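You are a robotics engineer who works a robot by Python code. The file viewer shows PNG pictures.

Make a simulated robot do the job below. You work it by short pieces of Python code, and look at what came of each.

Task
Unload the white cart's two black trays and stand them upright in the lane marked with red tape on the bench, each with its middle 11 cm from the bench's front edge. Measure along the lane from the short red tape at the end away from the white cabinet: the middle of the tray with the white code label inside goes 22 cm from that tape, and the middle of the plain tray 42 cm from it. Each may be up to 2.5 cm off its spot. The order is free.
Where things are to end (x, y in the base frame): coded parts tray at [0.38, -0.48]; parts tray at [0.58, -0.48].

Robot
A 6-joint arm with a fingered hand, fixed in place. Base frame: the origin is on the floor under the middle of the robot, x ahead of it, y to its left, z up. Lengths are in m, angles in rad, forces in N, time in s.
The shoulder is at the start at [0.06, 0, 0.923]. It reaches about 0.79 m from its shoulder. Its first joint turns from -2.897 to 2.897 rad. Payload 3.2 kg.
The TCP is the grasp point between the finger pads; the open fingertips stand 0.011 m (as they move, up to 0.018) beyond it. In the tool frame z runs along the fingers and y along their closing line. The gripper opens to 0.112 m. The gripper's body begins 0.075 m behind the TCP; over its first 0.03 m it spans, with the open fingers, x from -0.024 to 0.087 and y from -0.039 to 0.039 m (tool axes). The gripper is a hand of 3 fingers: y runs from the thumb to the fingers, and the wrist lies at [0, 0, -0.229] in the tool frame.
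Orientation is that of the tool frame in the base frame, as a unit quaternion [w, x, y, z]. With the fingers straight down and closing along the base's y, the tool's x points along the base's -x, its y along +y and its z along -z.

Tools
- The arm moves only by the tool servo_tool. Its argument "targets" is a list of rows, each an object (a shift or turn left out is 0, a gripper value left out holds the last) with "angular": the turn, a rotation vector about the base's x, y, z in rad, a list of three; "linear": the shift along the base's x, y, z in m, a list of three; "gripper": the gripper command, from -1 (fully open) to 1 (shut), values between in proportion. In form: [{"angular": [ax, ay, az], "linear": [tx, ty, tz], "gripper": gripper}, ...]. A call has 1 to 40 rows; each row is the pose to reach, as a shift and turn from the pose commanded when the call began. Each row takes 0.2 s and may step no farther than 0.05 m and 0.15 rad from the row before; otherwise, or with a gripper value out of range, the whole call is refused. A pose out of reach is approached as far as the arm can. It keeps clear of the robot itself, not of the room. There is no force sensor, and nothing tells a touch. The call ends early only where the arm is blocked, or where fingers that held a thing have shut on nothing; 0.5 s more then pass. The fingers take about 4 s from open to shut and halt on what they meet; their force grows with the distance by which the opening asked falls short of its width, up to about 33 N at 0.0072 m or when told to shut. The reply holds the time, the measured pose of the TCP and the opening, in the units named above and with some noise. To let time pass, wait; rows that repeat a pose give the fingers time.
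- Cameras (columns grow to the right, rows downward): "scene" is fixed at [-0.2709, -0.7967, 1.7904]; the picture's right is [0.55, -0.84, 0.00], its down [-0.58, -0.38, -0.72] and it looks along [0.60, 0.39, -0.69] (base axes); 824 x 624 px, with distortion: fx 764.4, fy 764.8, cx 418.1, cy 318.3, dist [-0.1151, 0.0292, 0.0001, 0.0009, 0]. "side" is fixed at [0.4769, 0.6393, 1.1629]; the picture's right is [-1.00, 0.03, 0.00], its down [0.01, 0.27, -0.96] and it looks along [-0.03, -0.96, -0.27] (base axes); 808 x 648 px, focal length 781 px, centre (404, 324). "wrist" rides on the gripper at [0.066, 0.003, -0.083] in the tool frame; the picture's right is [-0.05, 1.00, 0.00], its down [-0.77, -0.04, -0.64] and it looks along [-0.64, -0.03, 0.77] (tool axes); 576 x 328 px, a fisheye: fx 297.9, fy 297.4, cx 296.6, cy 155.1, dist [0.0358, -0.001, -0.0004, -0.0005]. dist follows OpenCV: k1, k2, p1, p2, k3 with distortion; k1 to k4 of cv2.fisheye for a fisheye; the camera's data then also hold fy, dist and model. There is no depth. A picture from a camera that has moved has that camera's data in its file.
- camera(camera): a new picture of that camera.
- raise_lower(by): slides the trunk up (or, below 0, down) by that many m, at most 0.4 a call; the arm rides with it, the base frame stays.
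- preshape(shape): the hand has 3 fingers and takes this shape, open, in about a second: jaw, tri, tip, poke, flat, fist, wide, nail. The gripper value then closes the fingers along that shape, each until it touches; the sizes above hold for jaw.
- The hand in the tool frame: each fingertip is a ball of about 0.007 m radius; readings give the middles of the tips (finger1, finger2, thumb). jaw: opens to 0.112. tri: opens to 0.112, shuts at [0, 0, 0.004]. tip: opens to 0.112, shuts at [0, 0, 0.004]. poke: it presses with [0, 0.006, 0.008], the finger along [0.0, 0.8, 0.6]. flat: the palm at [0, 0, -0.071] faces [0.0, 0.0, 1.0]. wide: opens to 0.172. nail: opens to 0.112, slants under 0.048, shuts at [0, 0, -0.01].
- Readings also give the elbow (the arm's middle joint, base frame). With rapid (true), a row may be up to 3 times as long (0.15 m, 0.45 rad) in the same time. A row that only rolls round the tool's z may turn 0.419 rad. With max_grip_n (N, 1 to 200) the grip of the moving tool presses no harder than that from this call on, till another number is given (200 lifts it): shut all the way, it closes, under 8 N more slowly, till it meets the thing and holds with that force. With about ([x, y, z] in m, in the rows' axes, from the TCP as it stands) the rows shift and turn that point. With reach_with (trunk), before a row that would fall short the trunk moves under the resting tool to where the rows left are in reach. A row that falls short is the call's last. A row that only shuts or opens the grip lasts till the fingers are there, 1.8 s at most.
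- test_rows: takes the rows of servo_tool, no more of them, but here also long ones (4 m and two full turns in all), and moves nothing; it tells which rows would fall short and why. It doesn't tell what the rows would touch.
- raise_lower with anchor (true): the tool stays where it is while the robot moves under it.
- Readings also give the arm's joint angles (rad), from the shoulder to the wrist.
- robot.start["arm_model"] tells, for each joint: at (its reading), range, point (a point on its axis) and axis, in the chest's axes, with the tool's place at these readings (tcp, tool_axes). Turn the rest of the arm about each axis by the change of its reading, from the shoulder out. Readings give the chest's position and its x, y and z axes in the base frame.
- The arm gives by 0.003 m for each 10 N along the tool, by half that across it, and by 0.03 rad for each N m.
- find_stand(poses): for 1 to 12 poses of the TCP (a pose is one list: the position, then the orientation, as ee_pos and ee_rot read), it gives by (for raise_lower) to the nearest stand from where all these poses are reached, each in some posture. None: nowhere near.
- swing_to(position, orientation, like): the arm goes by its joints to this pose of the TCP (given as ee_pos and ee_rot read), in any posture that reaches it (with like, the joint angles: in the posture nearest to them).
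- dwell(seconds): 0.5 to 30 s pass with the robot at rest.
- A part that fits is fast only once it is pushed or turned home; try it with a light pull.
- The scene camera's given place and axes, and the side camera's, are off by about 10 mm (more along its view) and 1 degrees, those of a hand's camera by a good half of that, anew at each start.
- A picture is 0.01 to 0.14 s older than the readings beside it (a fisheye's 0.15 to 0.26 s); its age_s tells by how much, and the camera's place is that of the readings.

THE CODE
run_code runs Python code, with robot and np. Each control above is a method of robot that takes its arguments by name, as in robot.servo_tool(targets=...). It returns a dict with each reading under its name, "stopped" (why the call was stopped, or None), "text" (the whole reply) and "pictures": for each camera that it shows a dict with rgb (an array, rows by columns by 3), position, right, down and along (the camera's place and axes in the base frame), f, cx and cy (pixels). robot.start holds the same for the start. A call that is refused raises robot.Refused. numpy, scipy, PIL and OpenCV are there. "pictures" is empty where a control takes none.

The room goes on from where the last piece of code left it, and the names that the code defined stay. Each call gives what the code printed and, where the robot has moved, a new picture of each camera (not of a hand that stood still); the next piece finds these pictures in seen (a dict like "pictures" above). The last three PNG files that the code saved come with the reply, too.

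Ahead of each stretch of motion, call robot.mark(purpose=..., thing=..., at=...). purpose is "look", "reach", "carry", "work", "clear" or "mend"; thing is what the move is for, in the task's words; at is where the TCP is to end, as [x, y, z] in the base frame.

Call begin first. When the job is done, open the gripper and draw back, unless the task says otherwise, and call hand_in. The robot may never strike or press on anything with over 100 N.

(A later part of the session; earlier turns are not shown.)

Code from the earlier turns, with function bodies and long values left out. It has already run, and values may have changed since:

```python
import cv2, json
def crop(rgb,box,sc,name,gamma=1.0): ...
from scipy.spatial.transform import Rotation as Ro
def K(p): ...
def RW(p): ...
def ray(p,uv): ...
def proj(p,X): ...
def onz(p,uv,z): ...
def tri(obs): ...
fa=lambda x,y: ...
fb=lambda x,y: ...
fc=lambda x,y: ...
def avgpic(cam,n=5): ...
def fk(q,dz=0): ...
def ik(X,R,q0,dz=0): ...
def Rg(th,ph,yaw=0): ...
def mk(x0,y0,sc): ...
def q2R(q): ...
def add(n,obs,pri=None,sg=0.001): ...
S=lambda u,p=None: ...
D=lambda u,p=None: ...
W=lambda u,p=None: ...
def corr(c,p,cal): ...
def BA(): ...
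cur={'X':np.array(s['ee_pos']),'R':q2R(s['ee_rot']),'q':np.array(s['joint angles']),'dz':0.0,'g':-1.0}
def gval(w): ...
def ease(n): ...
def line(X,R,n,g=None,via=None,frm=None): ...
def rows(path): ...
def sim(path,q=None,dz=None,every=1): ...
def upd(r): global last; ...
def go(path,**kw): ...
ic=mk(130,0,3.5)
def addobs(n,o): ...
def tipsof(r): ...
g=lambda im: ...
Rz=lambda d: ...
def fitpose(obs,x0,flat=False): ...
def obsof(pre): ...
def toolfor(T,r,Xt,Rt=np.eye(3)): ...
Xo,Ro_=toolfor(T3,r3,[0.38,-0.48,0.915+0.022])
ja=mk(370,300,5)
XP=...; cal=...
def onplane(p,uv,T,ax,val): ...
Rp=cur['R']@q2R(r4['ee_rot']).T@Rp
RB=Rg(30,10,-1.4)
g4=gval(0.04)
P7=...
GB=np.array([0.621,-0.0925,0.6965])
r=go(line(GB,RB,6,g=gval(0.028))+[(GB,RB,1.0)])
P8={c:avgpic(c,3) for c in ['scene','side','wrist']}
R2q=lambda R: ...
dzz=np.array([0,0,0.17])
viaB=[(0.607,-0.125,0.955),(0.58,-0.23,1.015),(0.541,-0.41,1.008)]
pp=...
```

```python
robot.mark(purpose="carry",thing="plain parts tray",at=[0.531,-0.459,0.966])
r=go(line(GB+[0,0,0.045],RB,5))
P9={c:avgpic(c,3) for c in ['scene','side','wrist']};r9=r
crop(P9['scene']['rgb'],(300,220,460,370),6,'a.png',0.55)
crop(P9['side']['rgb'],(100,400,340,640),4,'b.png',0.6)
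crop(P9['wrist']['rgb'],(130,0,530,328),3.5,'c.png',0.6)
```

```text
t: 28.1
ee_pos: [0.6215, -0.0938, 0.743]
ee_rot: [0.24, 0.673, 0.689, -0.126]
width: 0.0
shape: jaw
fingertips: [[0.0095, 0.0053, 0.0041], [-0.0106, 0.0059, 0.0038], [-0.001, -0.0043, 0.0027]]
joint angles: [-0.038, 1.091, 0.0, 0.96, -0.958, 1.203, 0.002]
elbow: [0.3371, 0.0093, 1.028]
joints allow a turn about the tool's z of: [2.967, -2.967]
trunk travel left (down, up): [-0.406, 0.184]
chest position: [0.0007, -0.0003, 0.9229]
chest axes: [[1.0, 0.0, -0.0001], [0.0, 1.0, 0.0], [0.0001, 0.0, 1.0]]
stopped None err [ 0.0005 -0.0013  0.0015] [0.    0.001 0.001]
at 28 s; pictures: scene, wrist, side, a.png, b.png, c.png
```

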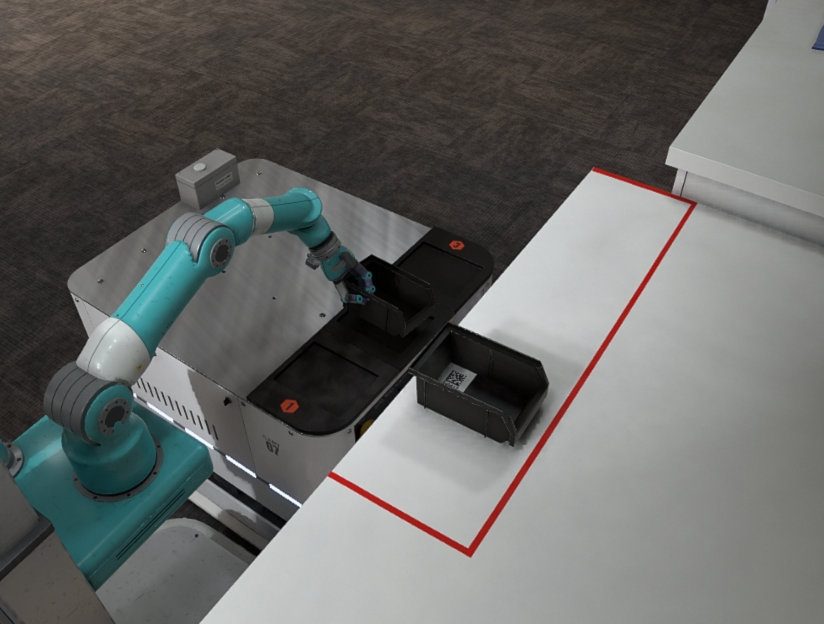

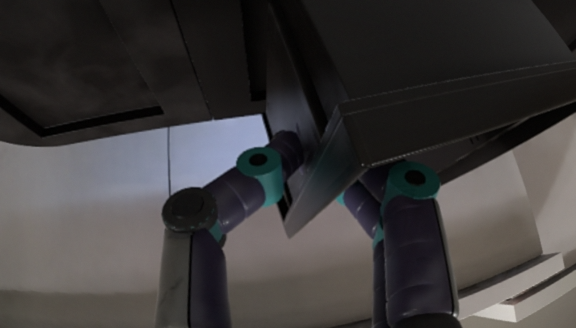

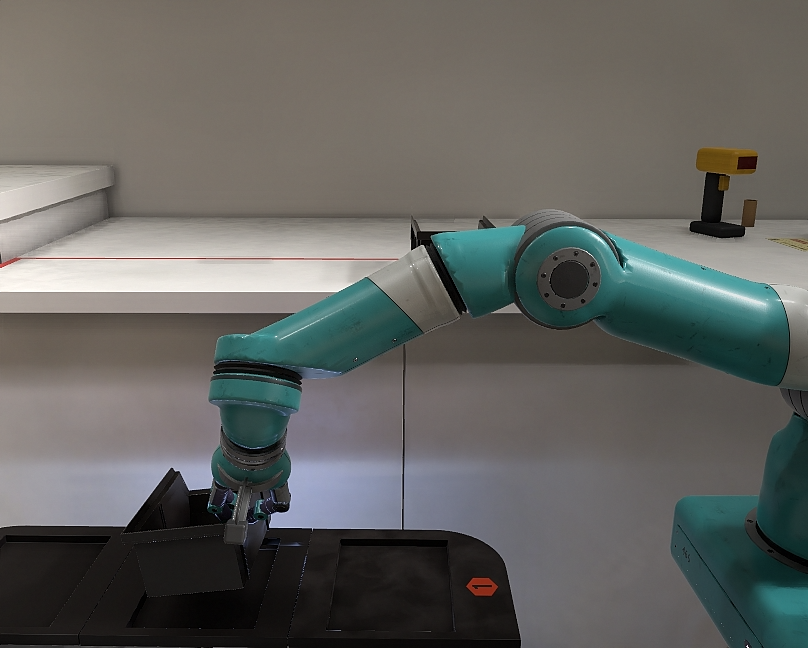

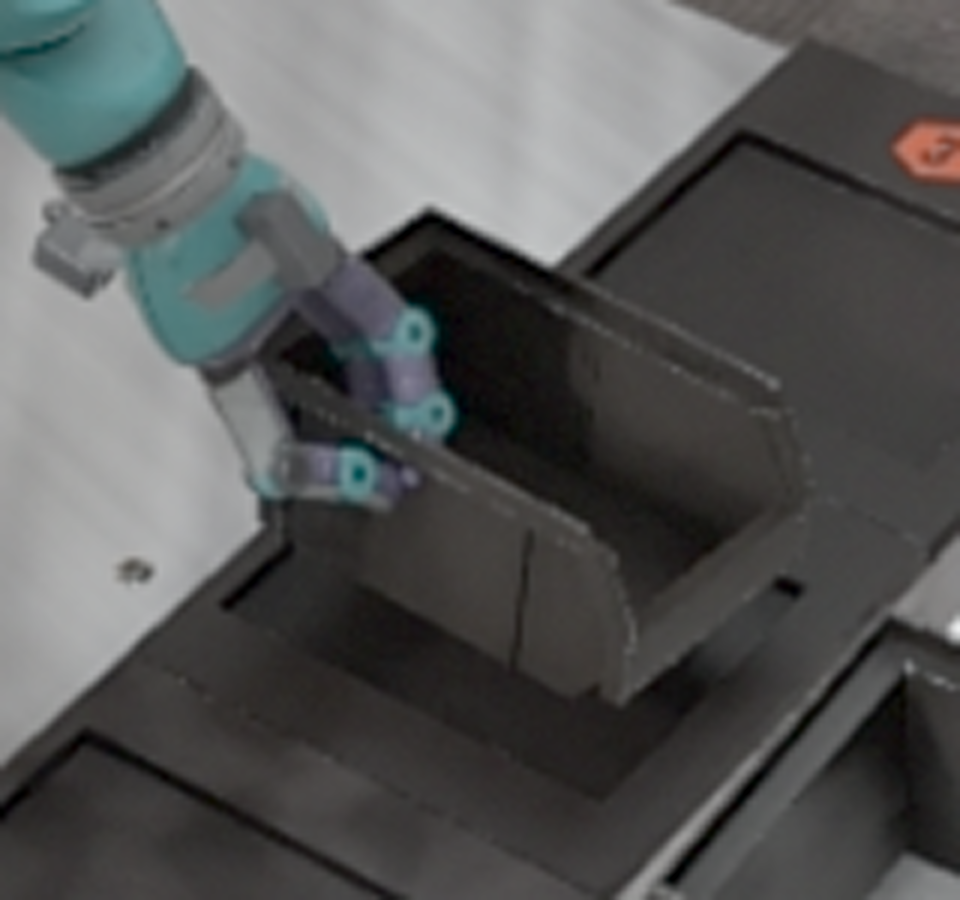

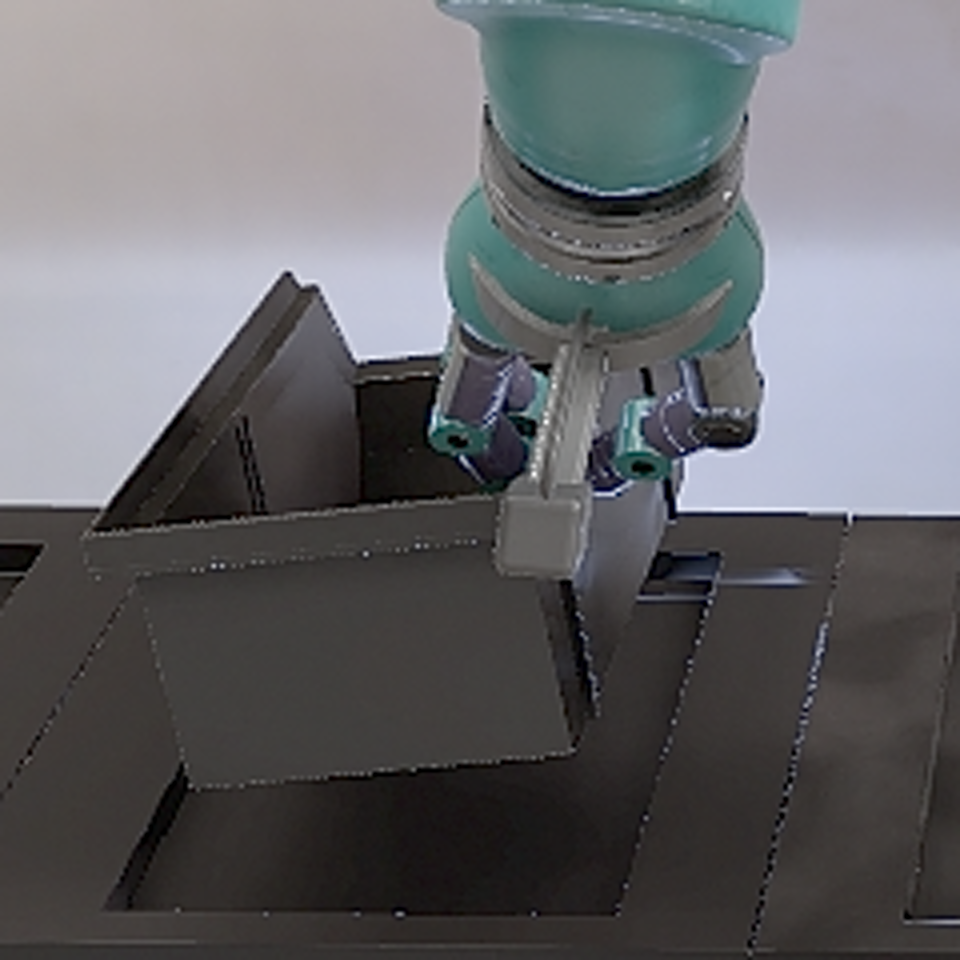

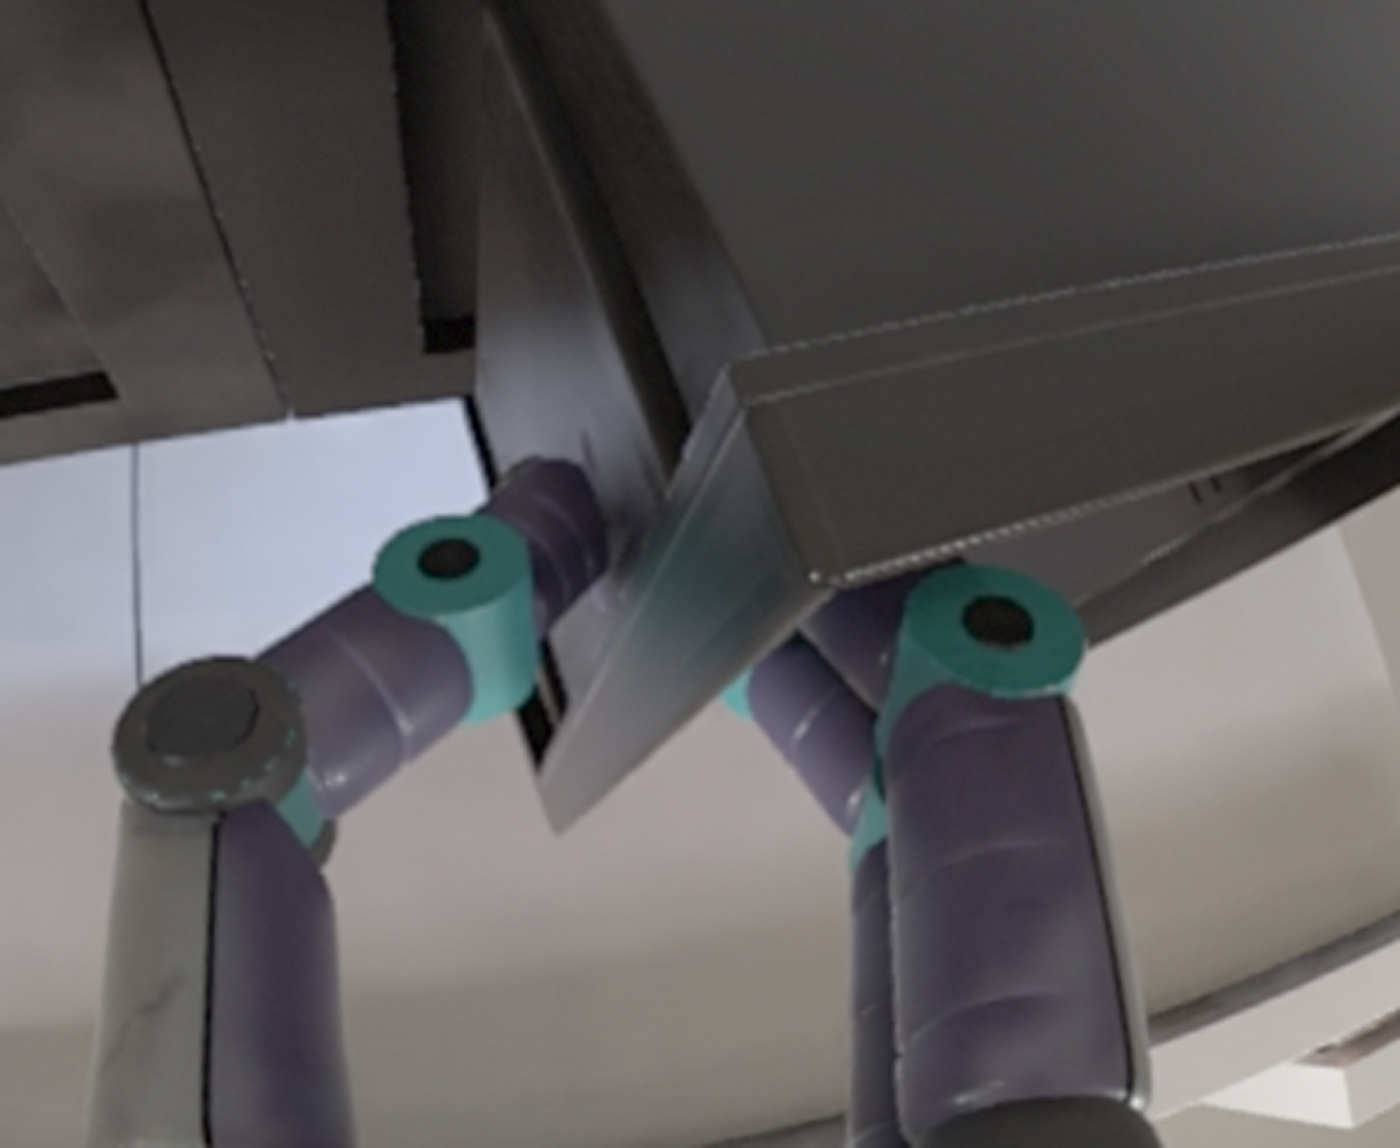

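```python
print('chest corner',onz(corr('scene',P9['scene'],cal),(210,450),0.77).round(3))
r=robot.raise_lower(by=0.17)
cur['X']=cur['X']+[0,0,r['chest position'][2]-0.9229-cur['dz']];upd(r)
wv=robot.camera(camera='wrist')['pictures']['wrist']['rgb']
sh=cv2.phaseCorrelate(g(wv.astype(np.float32)),g(P9['wrist']['rgb']));print('in hand',sh)
pa=line(np.array([0.5315,-0.4585,0.986]),Rp,24,via=[(0.608,-0.13,0.975),(0.582,-0.22,1.017),(0.541,-0.41,1.008)])
t=robot.test_rows(targets=rows(pa))['text'];print(t)
if t.startswith('every row') and r['stopped'] is None and np.hypot(*sh[0])<12 and sh[1]>0.15:
    r=go(pa)
P10={c:avgpic(c,3) for c in ['scene','side','wrist']};r10=r
crop(P10['scene']['rgb'],(420,220,620,410),5,'a.png',0.55)
crop(P10['side']['rgb'],(240,160,440,320),6,'b.png',0.6)
crop(P10['wrist']['rgb'],(130,0,530,328),3.5,'c.png',0.6)
```

```text
chest corner [ 0.162 -0.11   0.77 ]
t: 30.8
ee_pos: [0.6221, -0.0935, 0.9112]
ee_rot: [0.24, 0.673, 0.689, -0.126]
width: 0.0
shape: jaw
fingertips: [[0.0095, 0.0053, 0.0041], [-0.0106, 0.0059, 0.0038], [-0.001, -0.0043, 0.0027]]
joint angles: [-0.038, 1.094, 0.0, 0.958, -0.958, 1.203, 0.002]
elbow: [0.3379, 0.0109, 1.1974]
trunk travel left (down, up): [-0.576, 0.014]
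chest position: [0.0005, 0.0008, 1.0928]
chest axes: [[1.0, 0.0, -0.0001], [0.0, 1.0, -0.0001], [0.0001, 0.0001, 1.0]]
stopped None err [ 0.0011 -0.001  -0.0002] [0.    0.001 0.001]
in hand ((-0.7342314841869353, 0.1966231600645756), 0.8374555340519658)
every row is in reach
fingertips at the last pose, as now bent (base frame): [[0.539, -0.452, 0.98], [0.539, -0.469, 0.991], [0.529, -0.461, 0.985]]
t: 36.0
ee_pos: [0.5329, -0.4598, 0.9862]
ee_rot: [0.303, 0.647, 0.696, -0.072]
width: 0.0
shape: jaw
fingertips: [[0.0095, 0.0053, 0.0041], [-0.0106, 0.0059, 0.0038], [-0.001, -0.0043, 0.0027]]
joint angles: [0.717, 1.018, 0.0, 0.862, -0.452, 0.77, -0.838]
elbow: [0.2632, -0.1744, 1.2192]
joints allow a turn about the tool's z of: [3.84, -2.094]
trunk travel left (down, up): [-0.576, 0.014]
chest position: [0.0004, 0.0007, 1.0929]
chest axes: [[1.0, 0.0, 0.0], [0.0, 1.0, 0.0], [0.0, 0.0, 1.0]]
stopped None err [ 0.0014 -0.0013  0.0002] [-0.003 -0.001 -0.001]
at 36 s; pictures: scene, wrist, side, a.png, b.png, c.png
```

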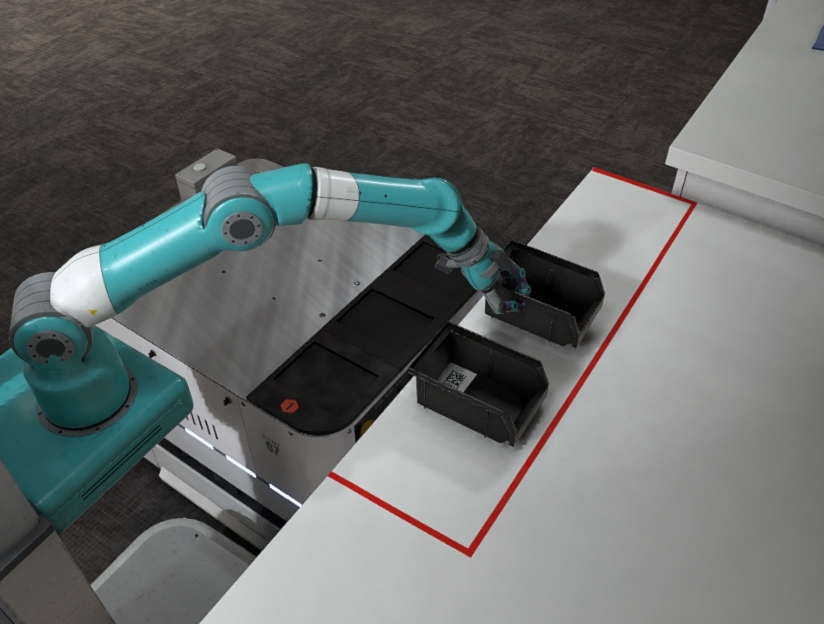

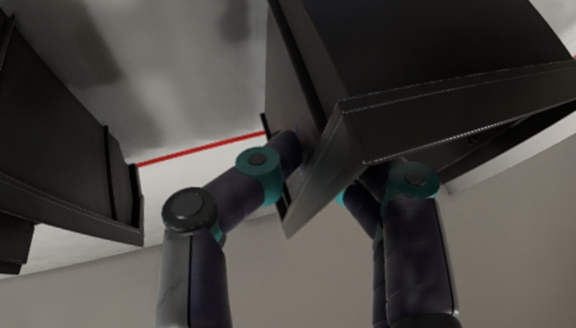

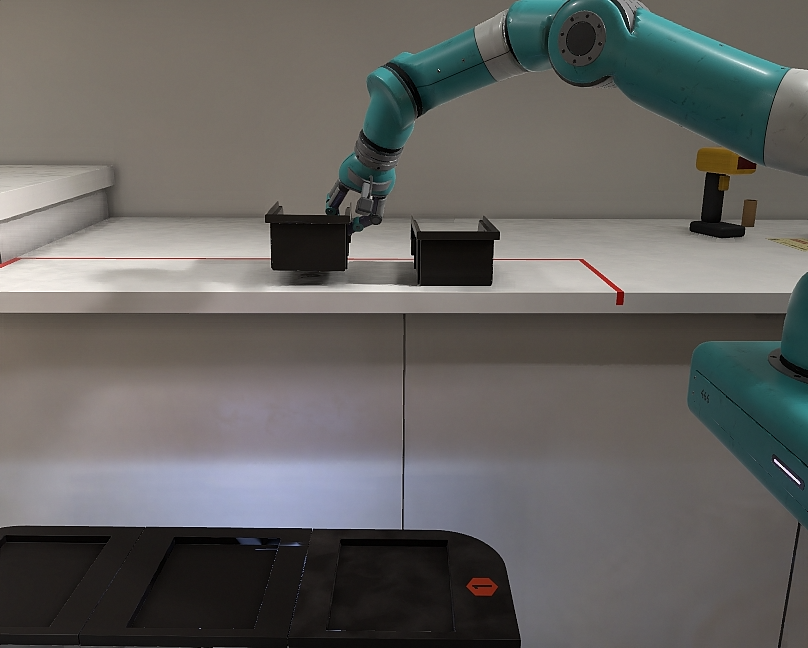

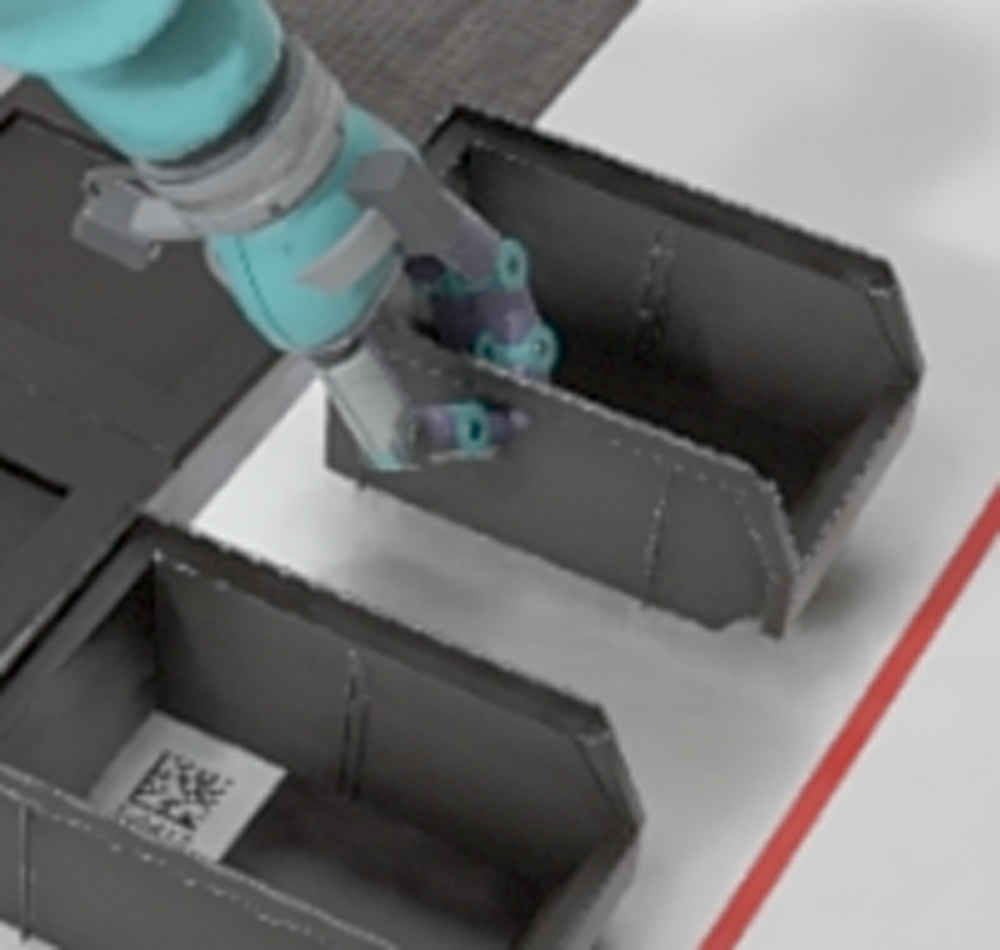

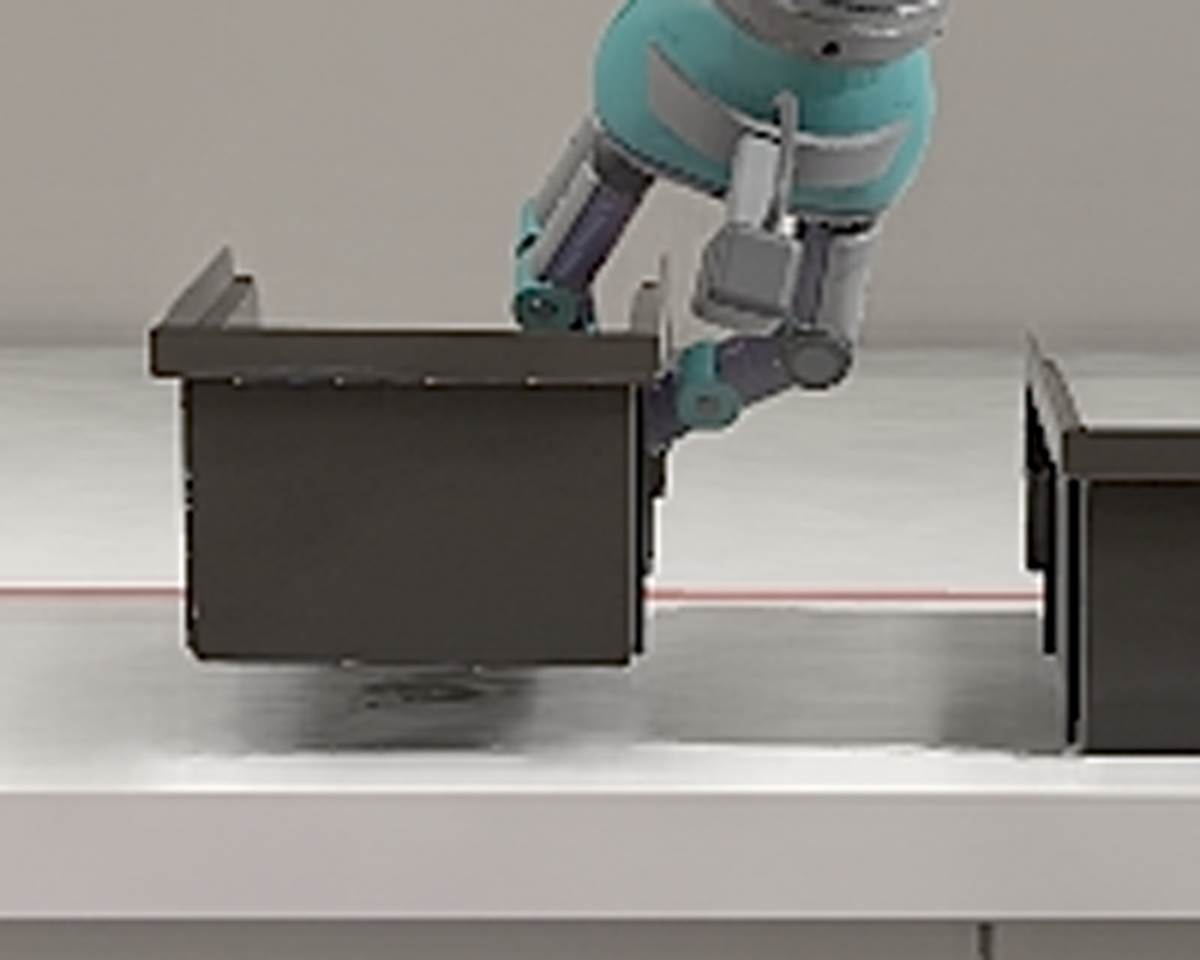

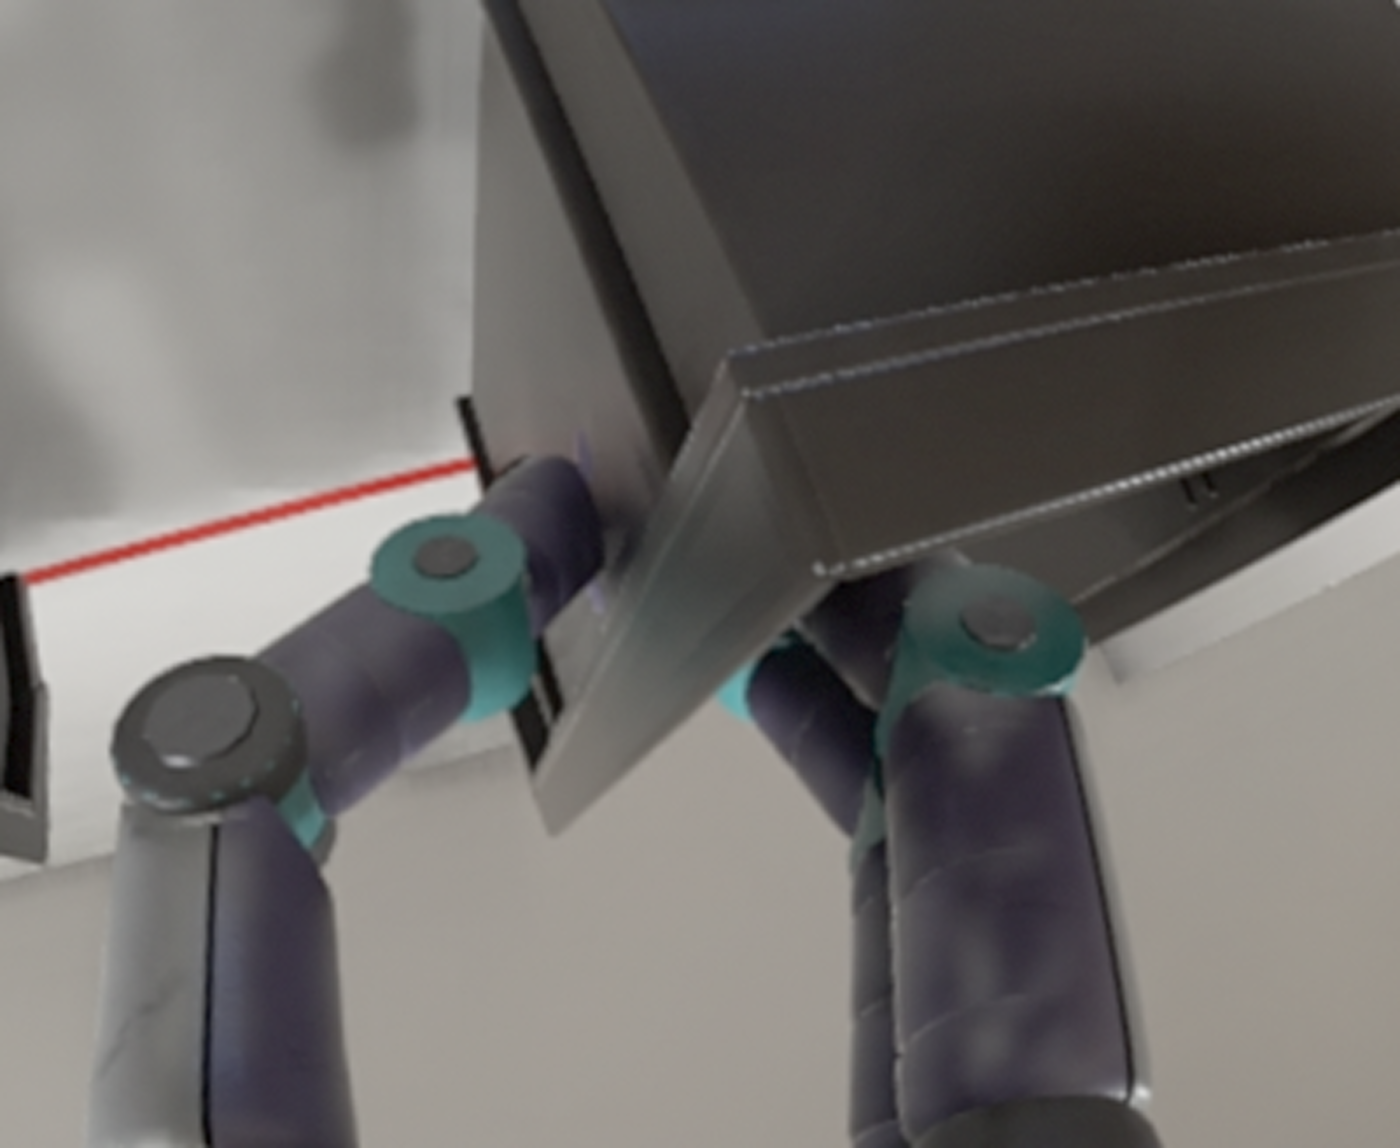

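```python
ka=mk(420,220,5);kb=mk(240,160,6)
T10=fitpose([('bf','scene',P10['scene'],ka(457,104)),('ff','scene',P10['scene'],ka(891,259)),('fn','scene',P10['scene'],ka(745,463)),('bf','side',P10['side'],kb(151,327)),('bn','side',P10['side'],kb(659,335)),('ff','side',P10['side'],kb(228,246)),('fn','side',P10['side'],kb(665,253)),('bn','wrist',P10['wrist'],ic(820,573)),('fn','wrist',P10['wrist'],ic(555,836))],[0.58,-0.48,0.94])
TAf=fitpose([('bf','scene',P7['scene'],ja(393,113)),('ff','scene',P7['scene'],ja(851,303)),('fn','scene',P7['scene'],ja(665,558)),('bn','scene',P7['scene'],ja(195,339)),('bf','side',P10['side'],kb(1064,428)),('ff','side',P10['side'],kb(1031,332))],[0.38,-0.48,0.92],flat=True)
dX=np.array([0.58,-0.481,TAf[0][2]-0.0005])-T10[0];print(dX)
if np.abs(dX[:2]).max()<0.008 and -0.024<dX[2]<-0.017:
    Xq=cur['X']+dX
    robot.mark(purpose="carry",thing="plain parts tray",at=Xq.tolist())
    r=go(line(Xq,cur['R'],5))
    P11={c:avgpic(c,3) for c in ['scene','side','wrist']};r11=r
    crop(P11['side']['rgb'],(240,160,440,320),6,'b.png',0.6)
    crop(P11['wrist']['rgb'],(130,0,530,328),3.5,'c.png',0.6)
```

```text
[ 0.5814 -0.4796  0.9383] [ 0.3 -0.1  1.4] res 2.3
[ 0.3794 -0.4796  0.9173] [-0.   0.   0.5] res 2.5
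[-0.00140561 -0.00141252 -0.02150192]
t: 37.4
ee_pos: [0.5316, -0.4613, 0.9673]
ee_rot: [0.304, 0.647, 0.696, -0.072]
width: 0.0
shape: jaw
fingertips: [[0.0095, 0.0053, 0.0041], [-0.0106, 0.0059, 0.0038], [-0.001, -0.0043, 0.0027]]
joint angles: [0.721, 1.037, 0.0, 0.902, -0.452, 0.7, -0.798]
elbow: [0.2635, -0.1777, 1.2149]
joints allow a turn about the tool's z of: [3.665, -2.094]
trunk travel left (down, up): [-0.576, 0.014]
chest position: [0.0003, 0.0007, 1.0929]
chest axes: [[1.0, 0.0, 0.0001], [0.0, 1.0, 0.0], [-0.0001, 0.0, 1.0]]
stopped None err [ 0.0015 -0.0014  0.0028] [-0.005 -0.002 -0.001]
at 37 s; pictures: scene, wrist, side, b.png, c.png
```

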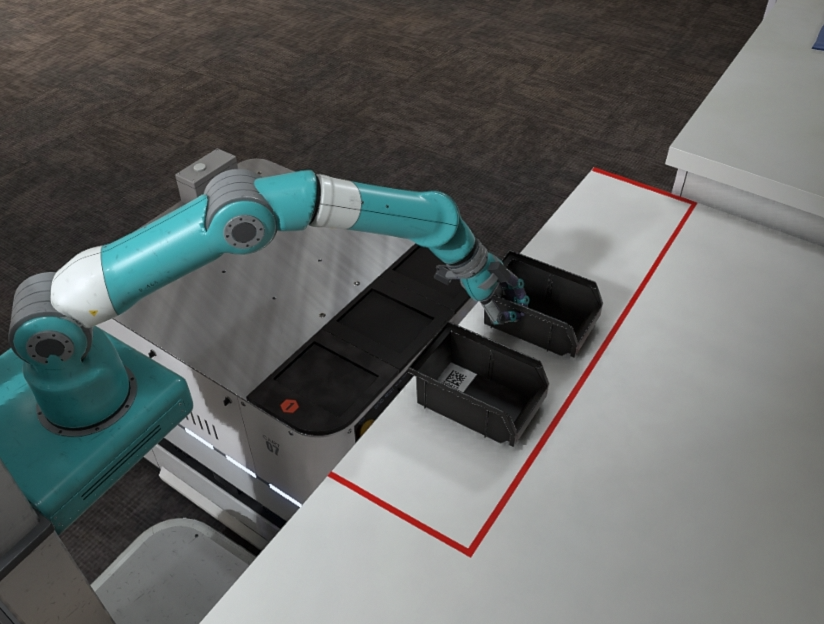

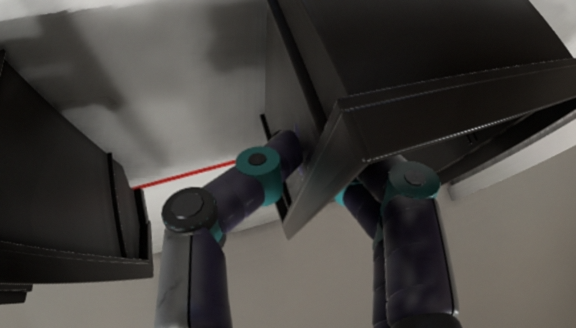

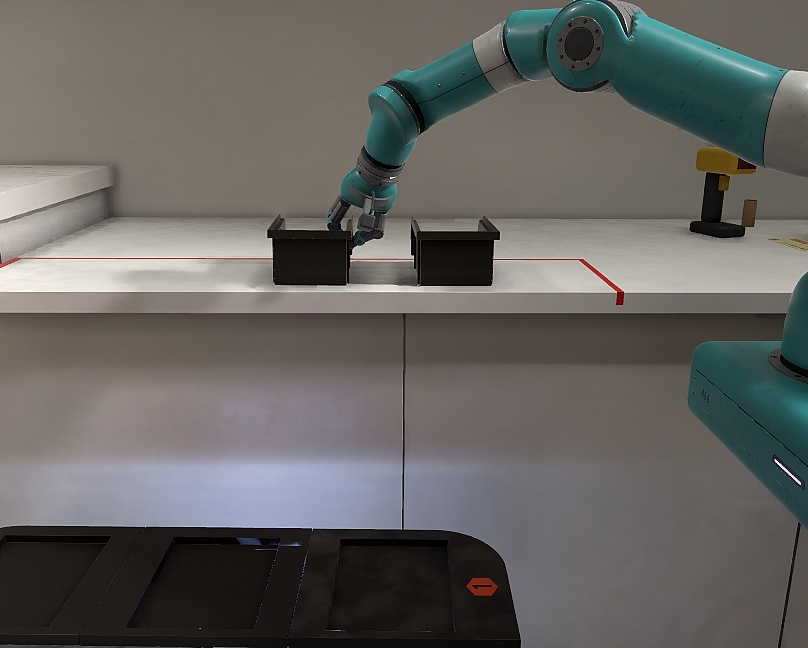

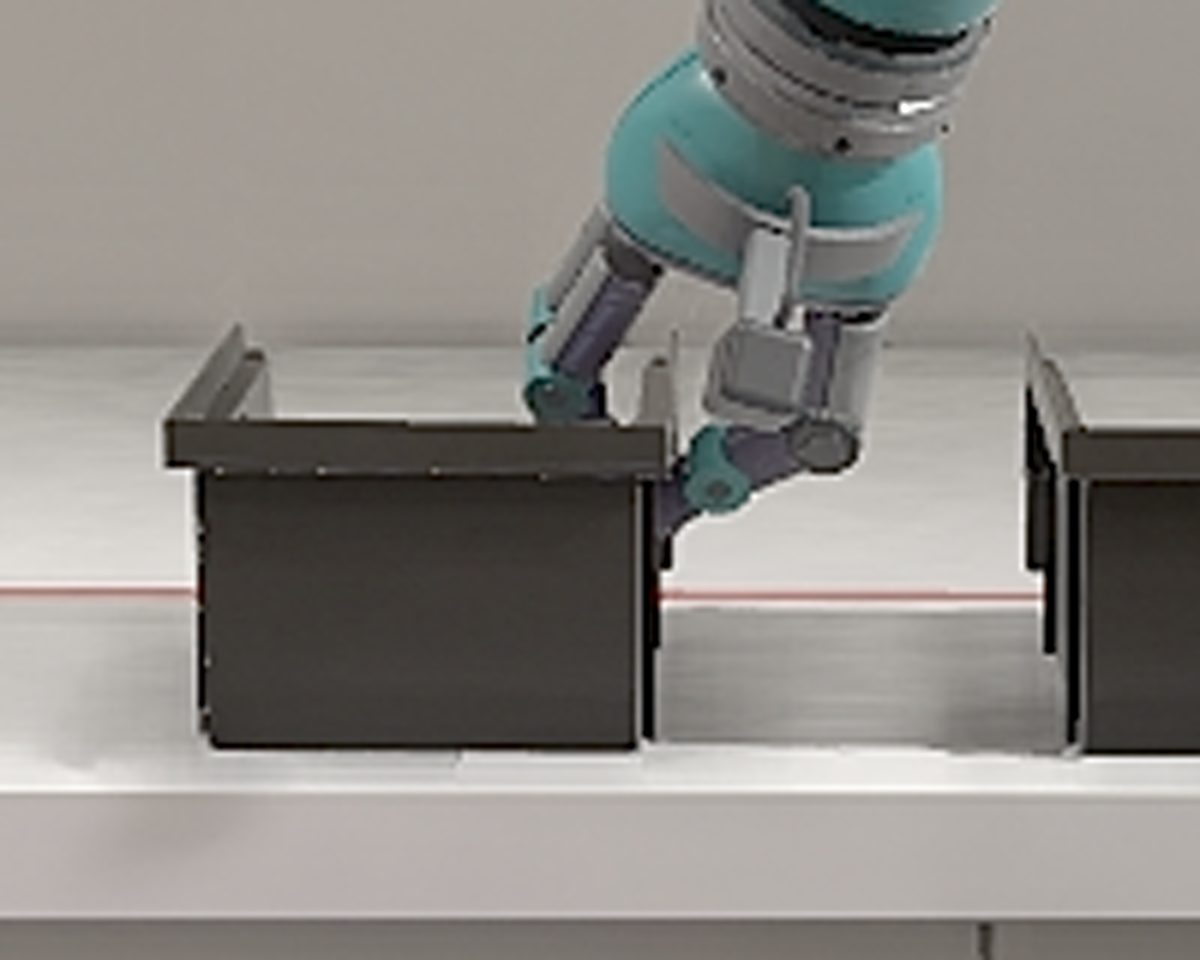

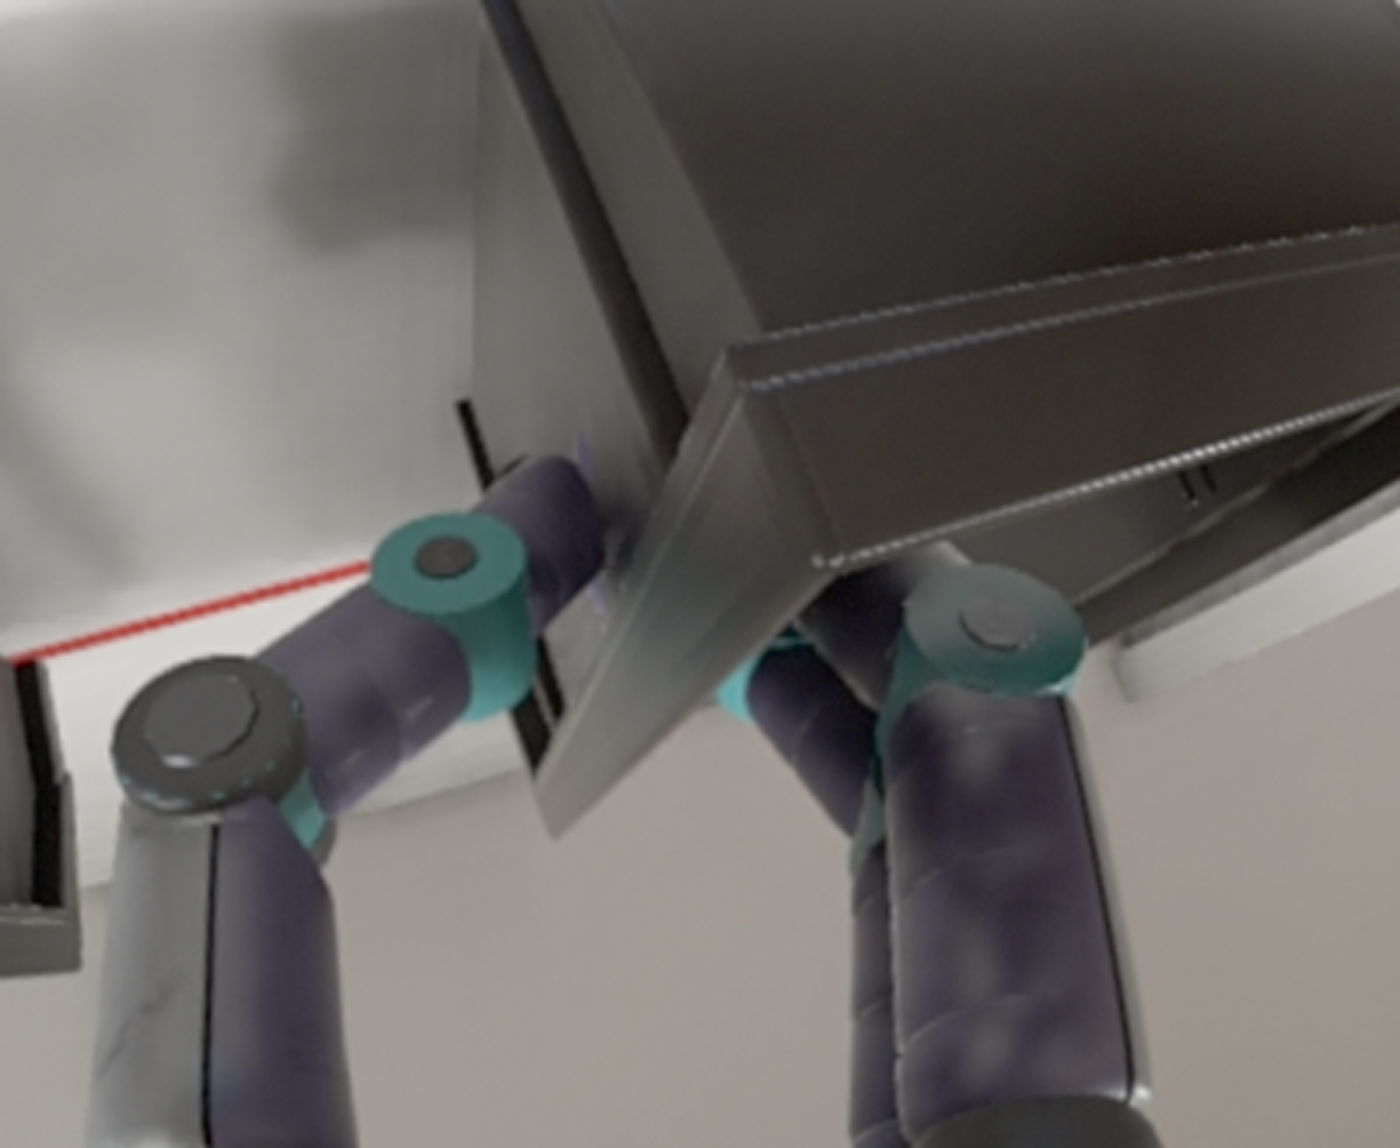

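```python
X0_=cur['X'].copy();Xe=np.array([0.50,-0.33,1.12])
pl=line(Xe,cur['R'],12,via=[X0_+[-0.003,0.018,0.065]])
pe=[(X0_,cur['R'],g4)]+[(x,R,g4+(-1-g4)*float(np.clip((x[2]-1.03)/0.06,0,1))) for x,R,_ in pl]
sim(pe,every=2)
t=robot.test_rows(targets=rows(pe))['text'];print(t)
if t.startswith('every row'):
    robot.mark(purpose="clear",thing="plain parts tray",at=Xe.tolist())
    r=go(pe)
    P12={c:avgpic(c,3) for c in ['scene','side']}
    crop(P12['scene']['rgb'],(400,230,640,470),5,'a.png',0.55)
    crop(P12['side']['rgb'],(240,190,520,320),5,'b.png',0.6)
```

```text
0 [ 0.53  -0.46   0.964] [ 0.72  1.03  0.    0.92 -0.45  0.69 -0.79] 0.0 elb [ 0.26 -0.18  1.22] wr [ 0.46 -0.35  1.15]
2 [ 0.53  -0.456  0.987] [ 0.72  0.99  0.    0.92 -0.45  0.74 -0.82] 0.0 elb [ 0.26 -0.17  1.23] wr [ 0.45 -0.34  1.17]
4 [ 0.528 -0.445  1.023] [ 0.7   0.91  0.    0.94 -0.47  0.81 -0.84] 0.0 elb [ 0.25 -0.16  1.25] wr [ 0.45 -0.33  1.21]
6 [ 0.523 -0.423  1.059] [ 0.67  0.8   0.    1.02 -0.49  0.85 -0.83] 0.0 elb [ 0.24 -0.15  1.28] wr [ 0.45 -0.31  1.24]
8 [ 0.515 -0.388  1.09 ] [ 0.63  0.66  0.    1.16 -0.53  0.87 -0.77] 0.0 elb [ 0.23 -0.12  1.31] wr [ 0.44 -0.28  1.28]
10 [ 0.506 -0.353  1.111] [ 0.58  0.54  0.    1.29 -0.58  0.88 -0.69] 0.0 elb [ 0.21 -0.1   1.33] wr [ 0.43 -0.24  1.3 ]
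12 [ 0.5  -0.33  1.12] [ 0.54  0.47  0.    1.37 -0.61  0.88 -0.64] 0.0 elb [ 0.2  -0.08  1.34] wr [ 0.42 -0.22  1.3 ]
every row is in reach
fingertips at the last pose, as now bent (base frame): [[0.507, -0.323, 1.114], [0.508, -0.34, 1.125], [0.498, -0.332, 1.119]]
t: 41.4
ee_pos: [0.5008, -0.3302, 1.1209]
ee_rot: [0.304, 0.647, 0.696, -0.07]
width: 0.1116
shape: jaw
fingertips: [[0.0105, 0.063, 0.0034], [-0.0104, 0.0629, 0.0043], [-0.0003, -0.064, 0.0036]]
joint angles: [0.536, 0.468, 0.0, 1.368, -0.611, 0.881, -0.635]
elbow: [0.2012, -0.0844, 1.3419]
joints allow a turn about the tool's z of: [3.665, -2.269]
trunk travel left (down, up): [-0.576, 0.014]
chest position: [0.0004, 0.0007, 1.0929]
chest axes: [[1.0, 0.0, 0.0], [0.0, 1.0, 0.0], [0.0, 0.0, 1.0]]
stopped None err [ 0.0008 -0.0002  0.0009] [-0.002 -0.005  0.001]
at 41 s; pictures: scene, wrist, side, a.png, b.png
```

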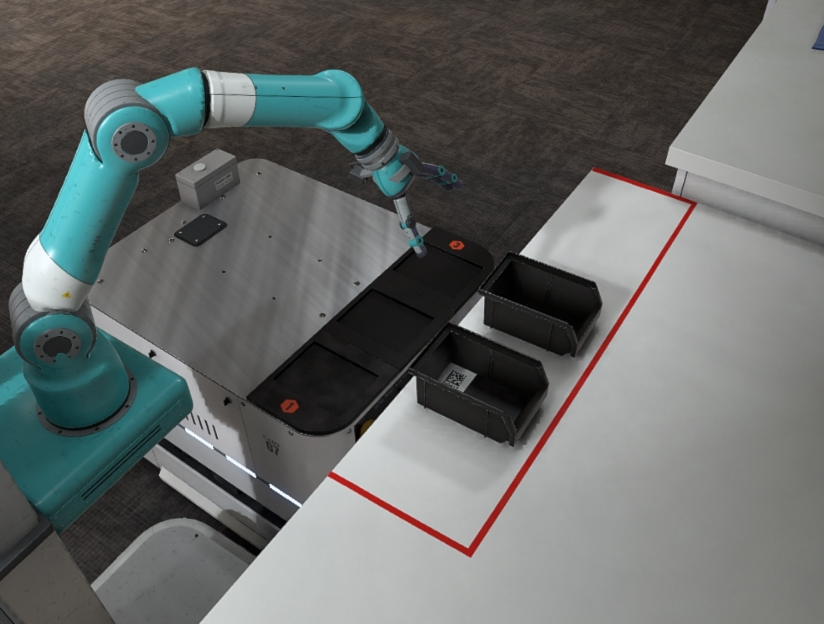

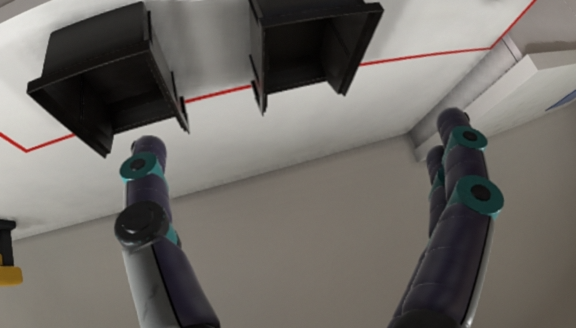

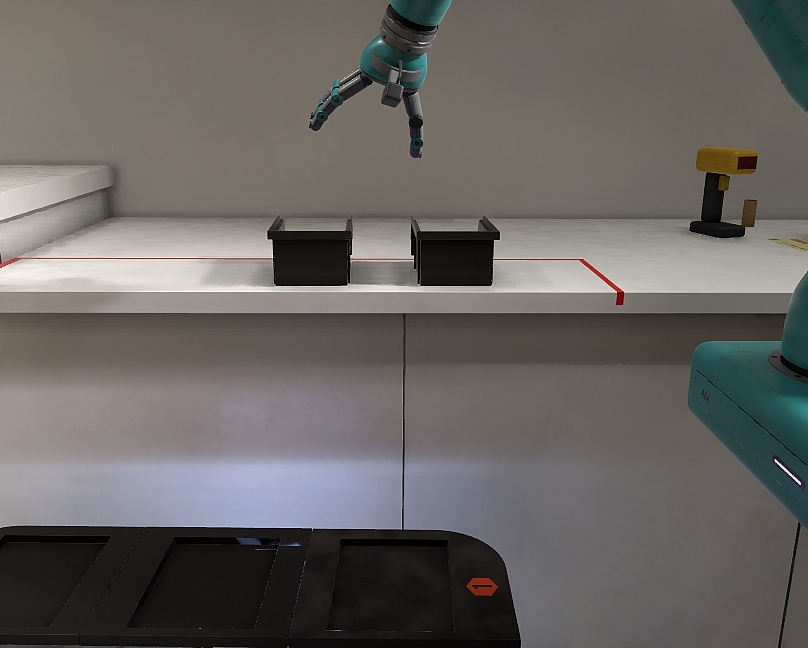

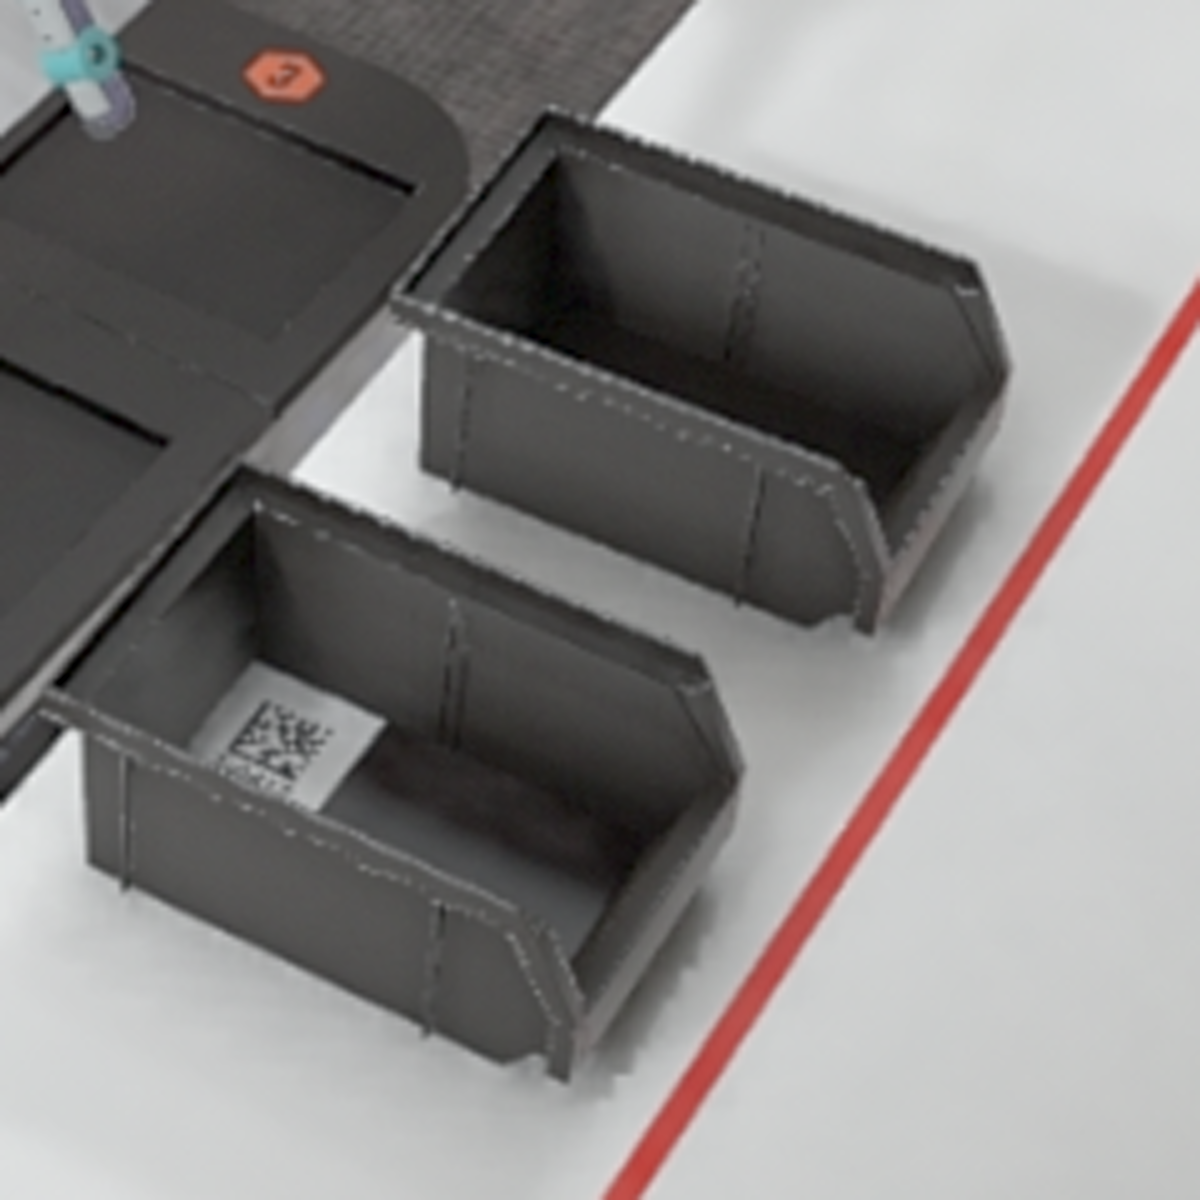

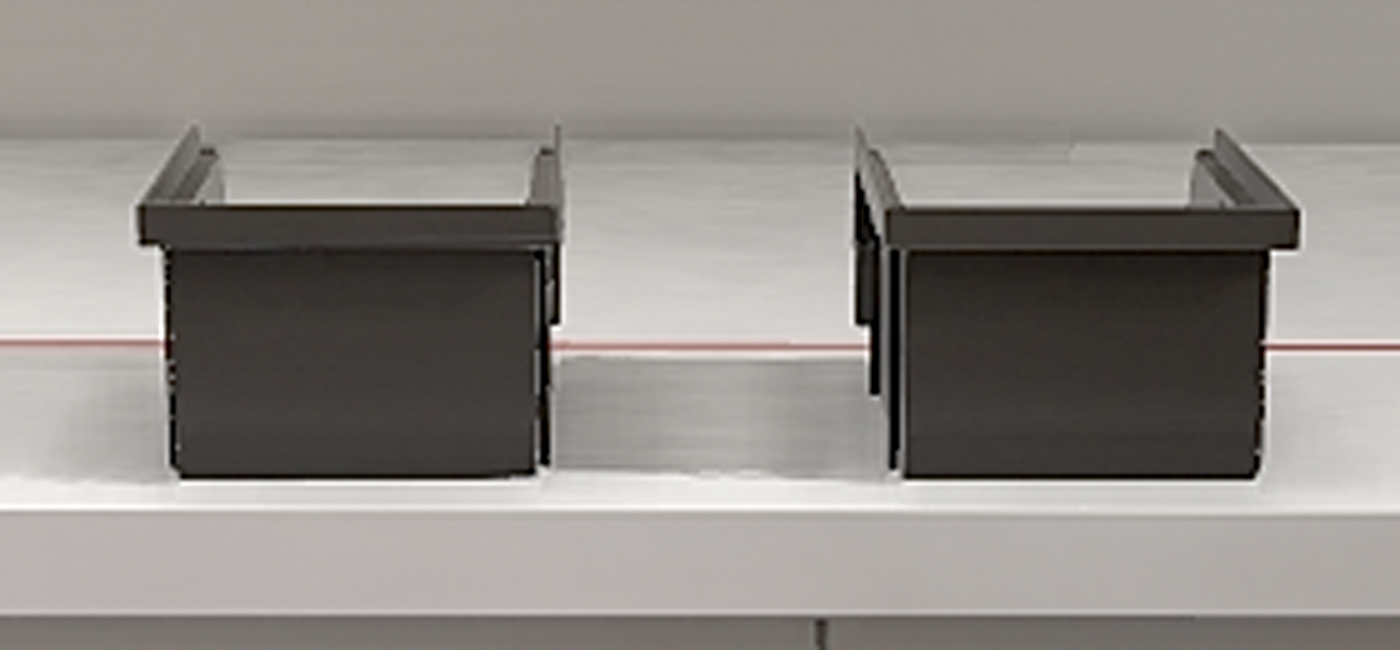

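```python
la=mk(400,230,5);lb=mk(240,190,5);a_,b_=P12['scene'],P12['side']
sc=corr('scene',a_,cal)
e0,e1=onz(sc,(330,474),0.915),onz(sc,(593,169),0.915);print('edge',e0.round(3),e1.round(3))
for nm,A_,B_ in [('coded',[(45,689),(242,463),(700,653),(515,908)],[(1301,209),(886,207),(859,127),(1218,127)]),('plain',[(394,293),(551,109),(977,259),(838,464)],[(560,207),(137,204),(195,126),(558,126)])]:
    ks=['bn','bf','ff','fn']
    T=fitpose([(k,'scene',a_,la(*u)) for k,u in zip(ks,A_)]+[(k,'side',b_,lb(*u)) for k,u in zip(ks,B_)],[0.48,-0.48,0.92])
    print(nm,'from tape',round(T[0][0]-XP['tape_front'][0],3),'from edge',round(np.interp(T[0][0],[e0[0],e1[0]],[e0[1],e1[1]])-T[0][1],3))
```

```text
edge [ 0.159 -0.372  0.915] [ 1.054 -0.376  0.915]
[ 0.3793 -0.4799  0.9174] [-0.3  0.3  0.7] res 2.2
coded from tape 0.219 from edge 0.107
[ 0.5799 -0.4804  0.9173] [-0.2  0.1  1.7] res 2.3
plain from tape 0.42 from edge 0.107
at 41 s; pictures: none, as the robot has not moved
```

Request:
hand_in()

```text
Handed in.
```

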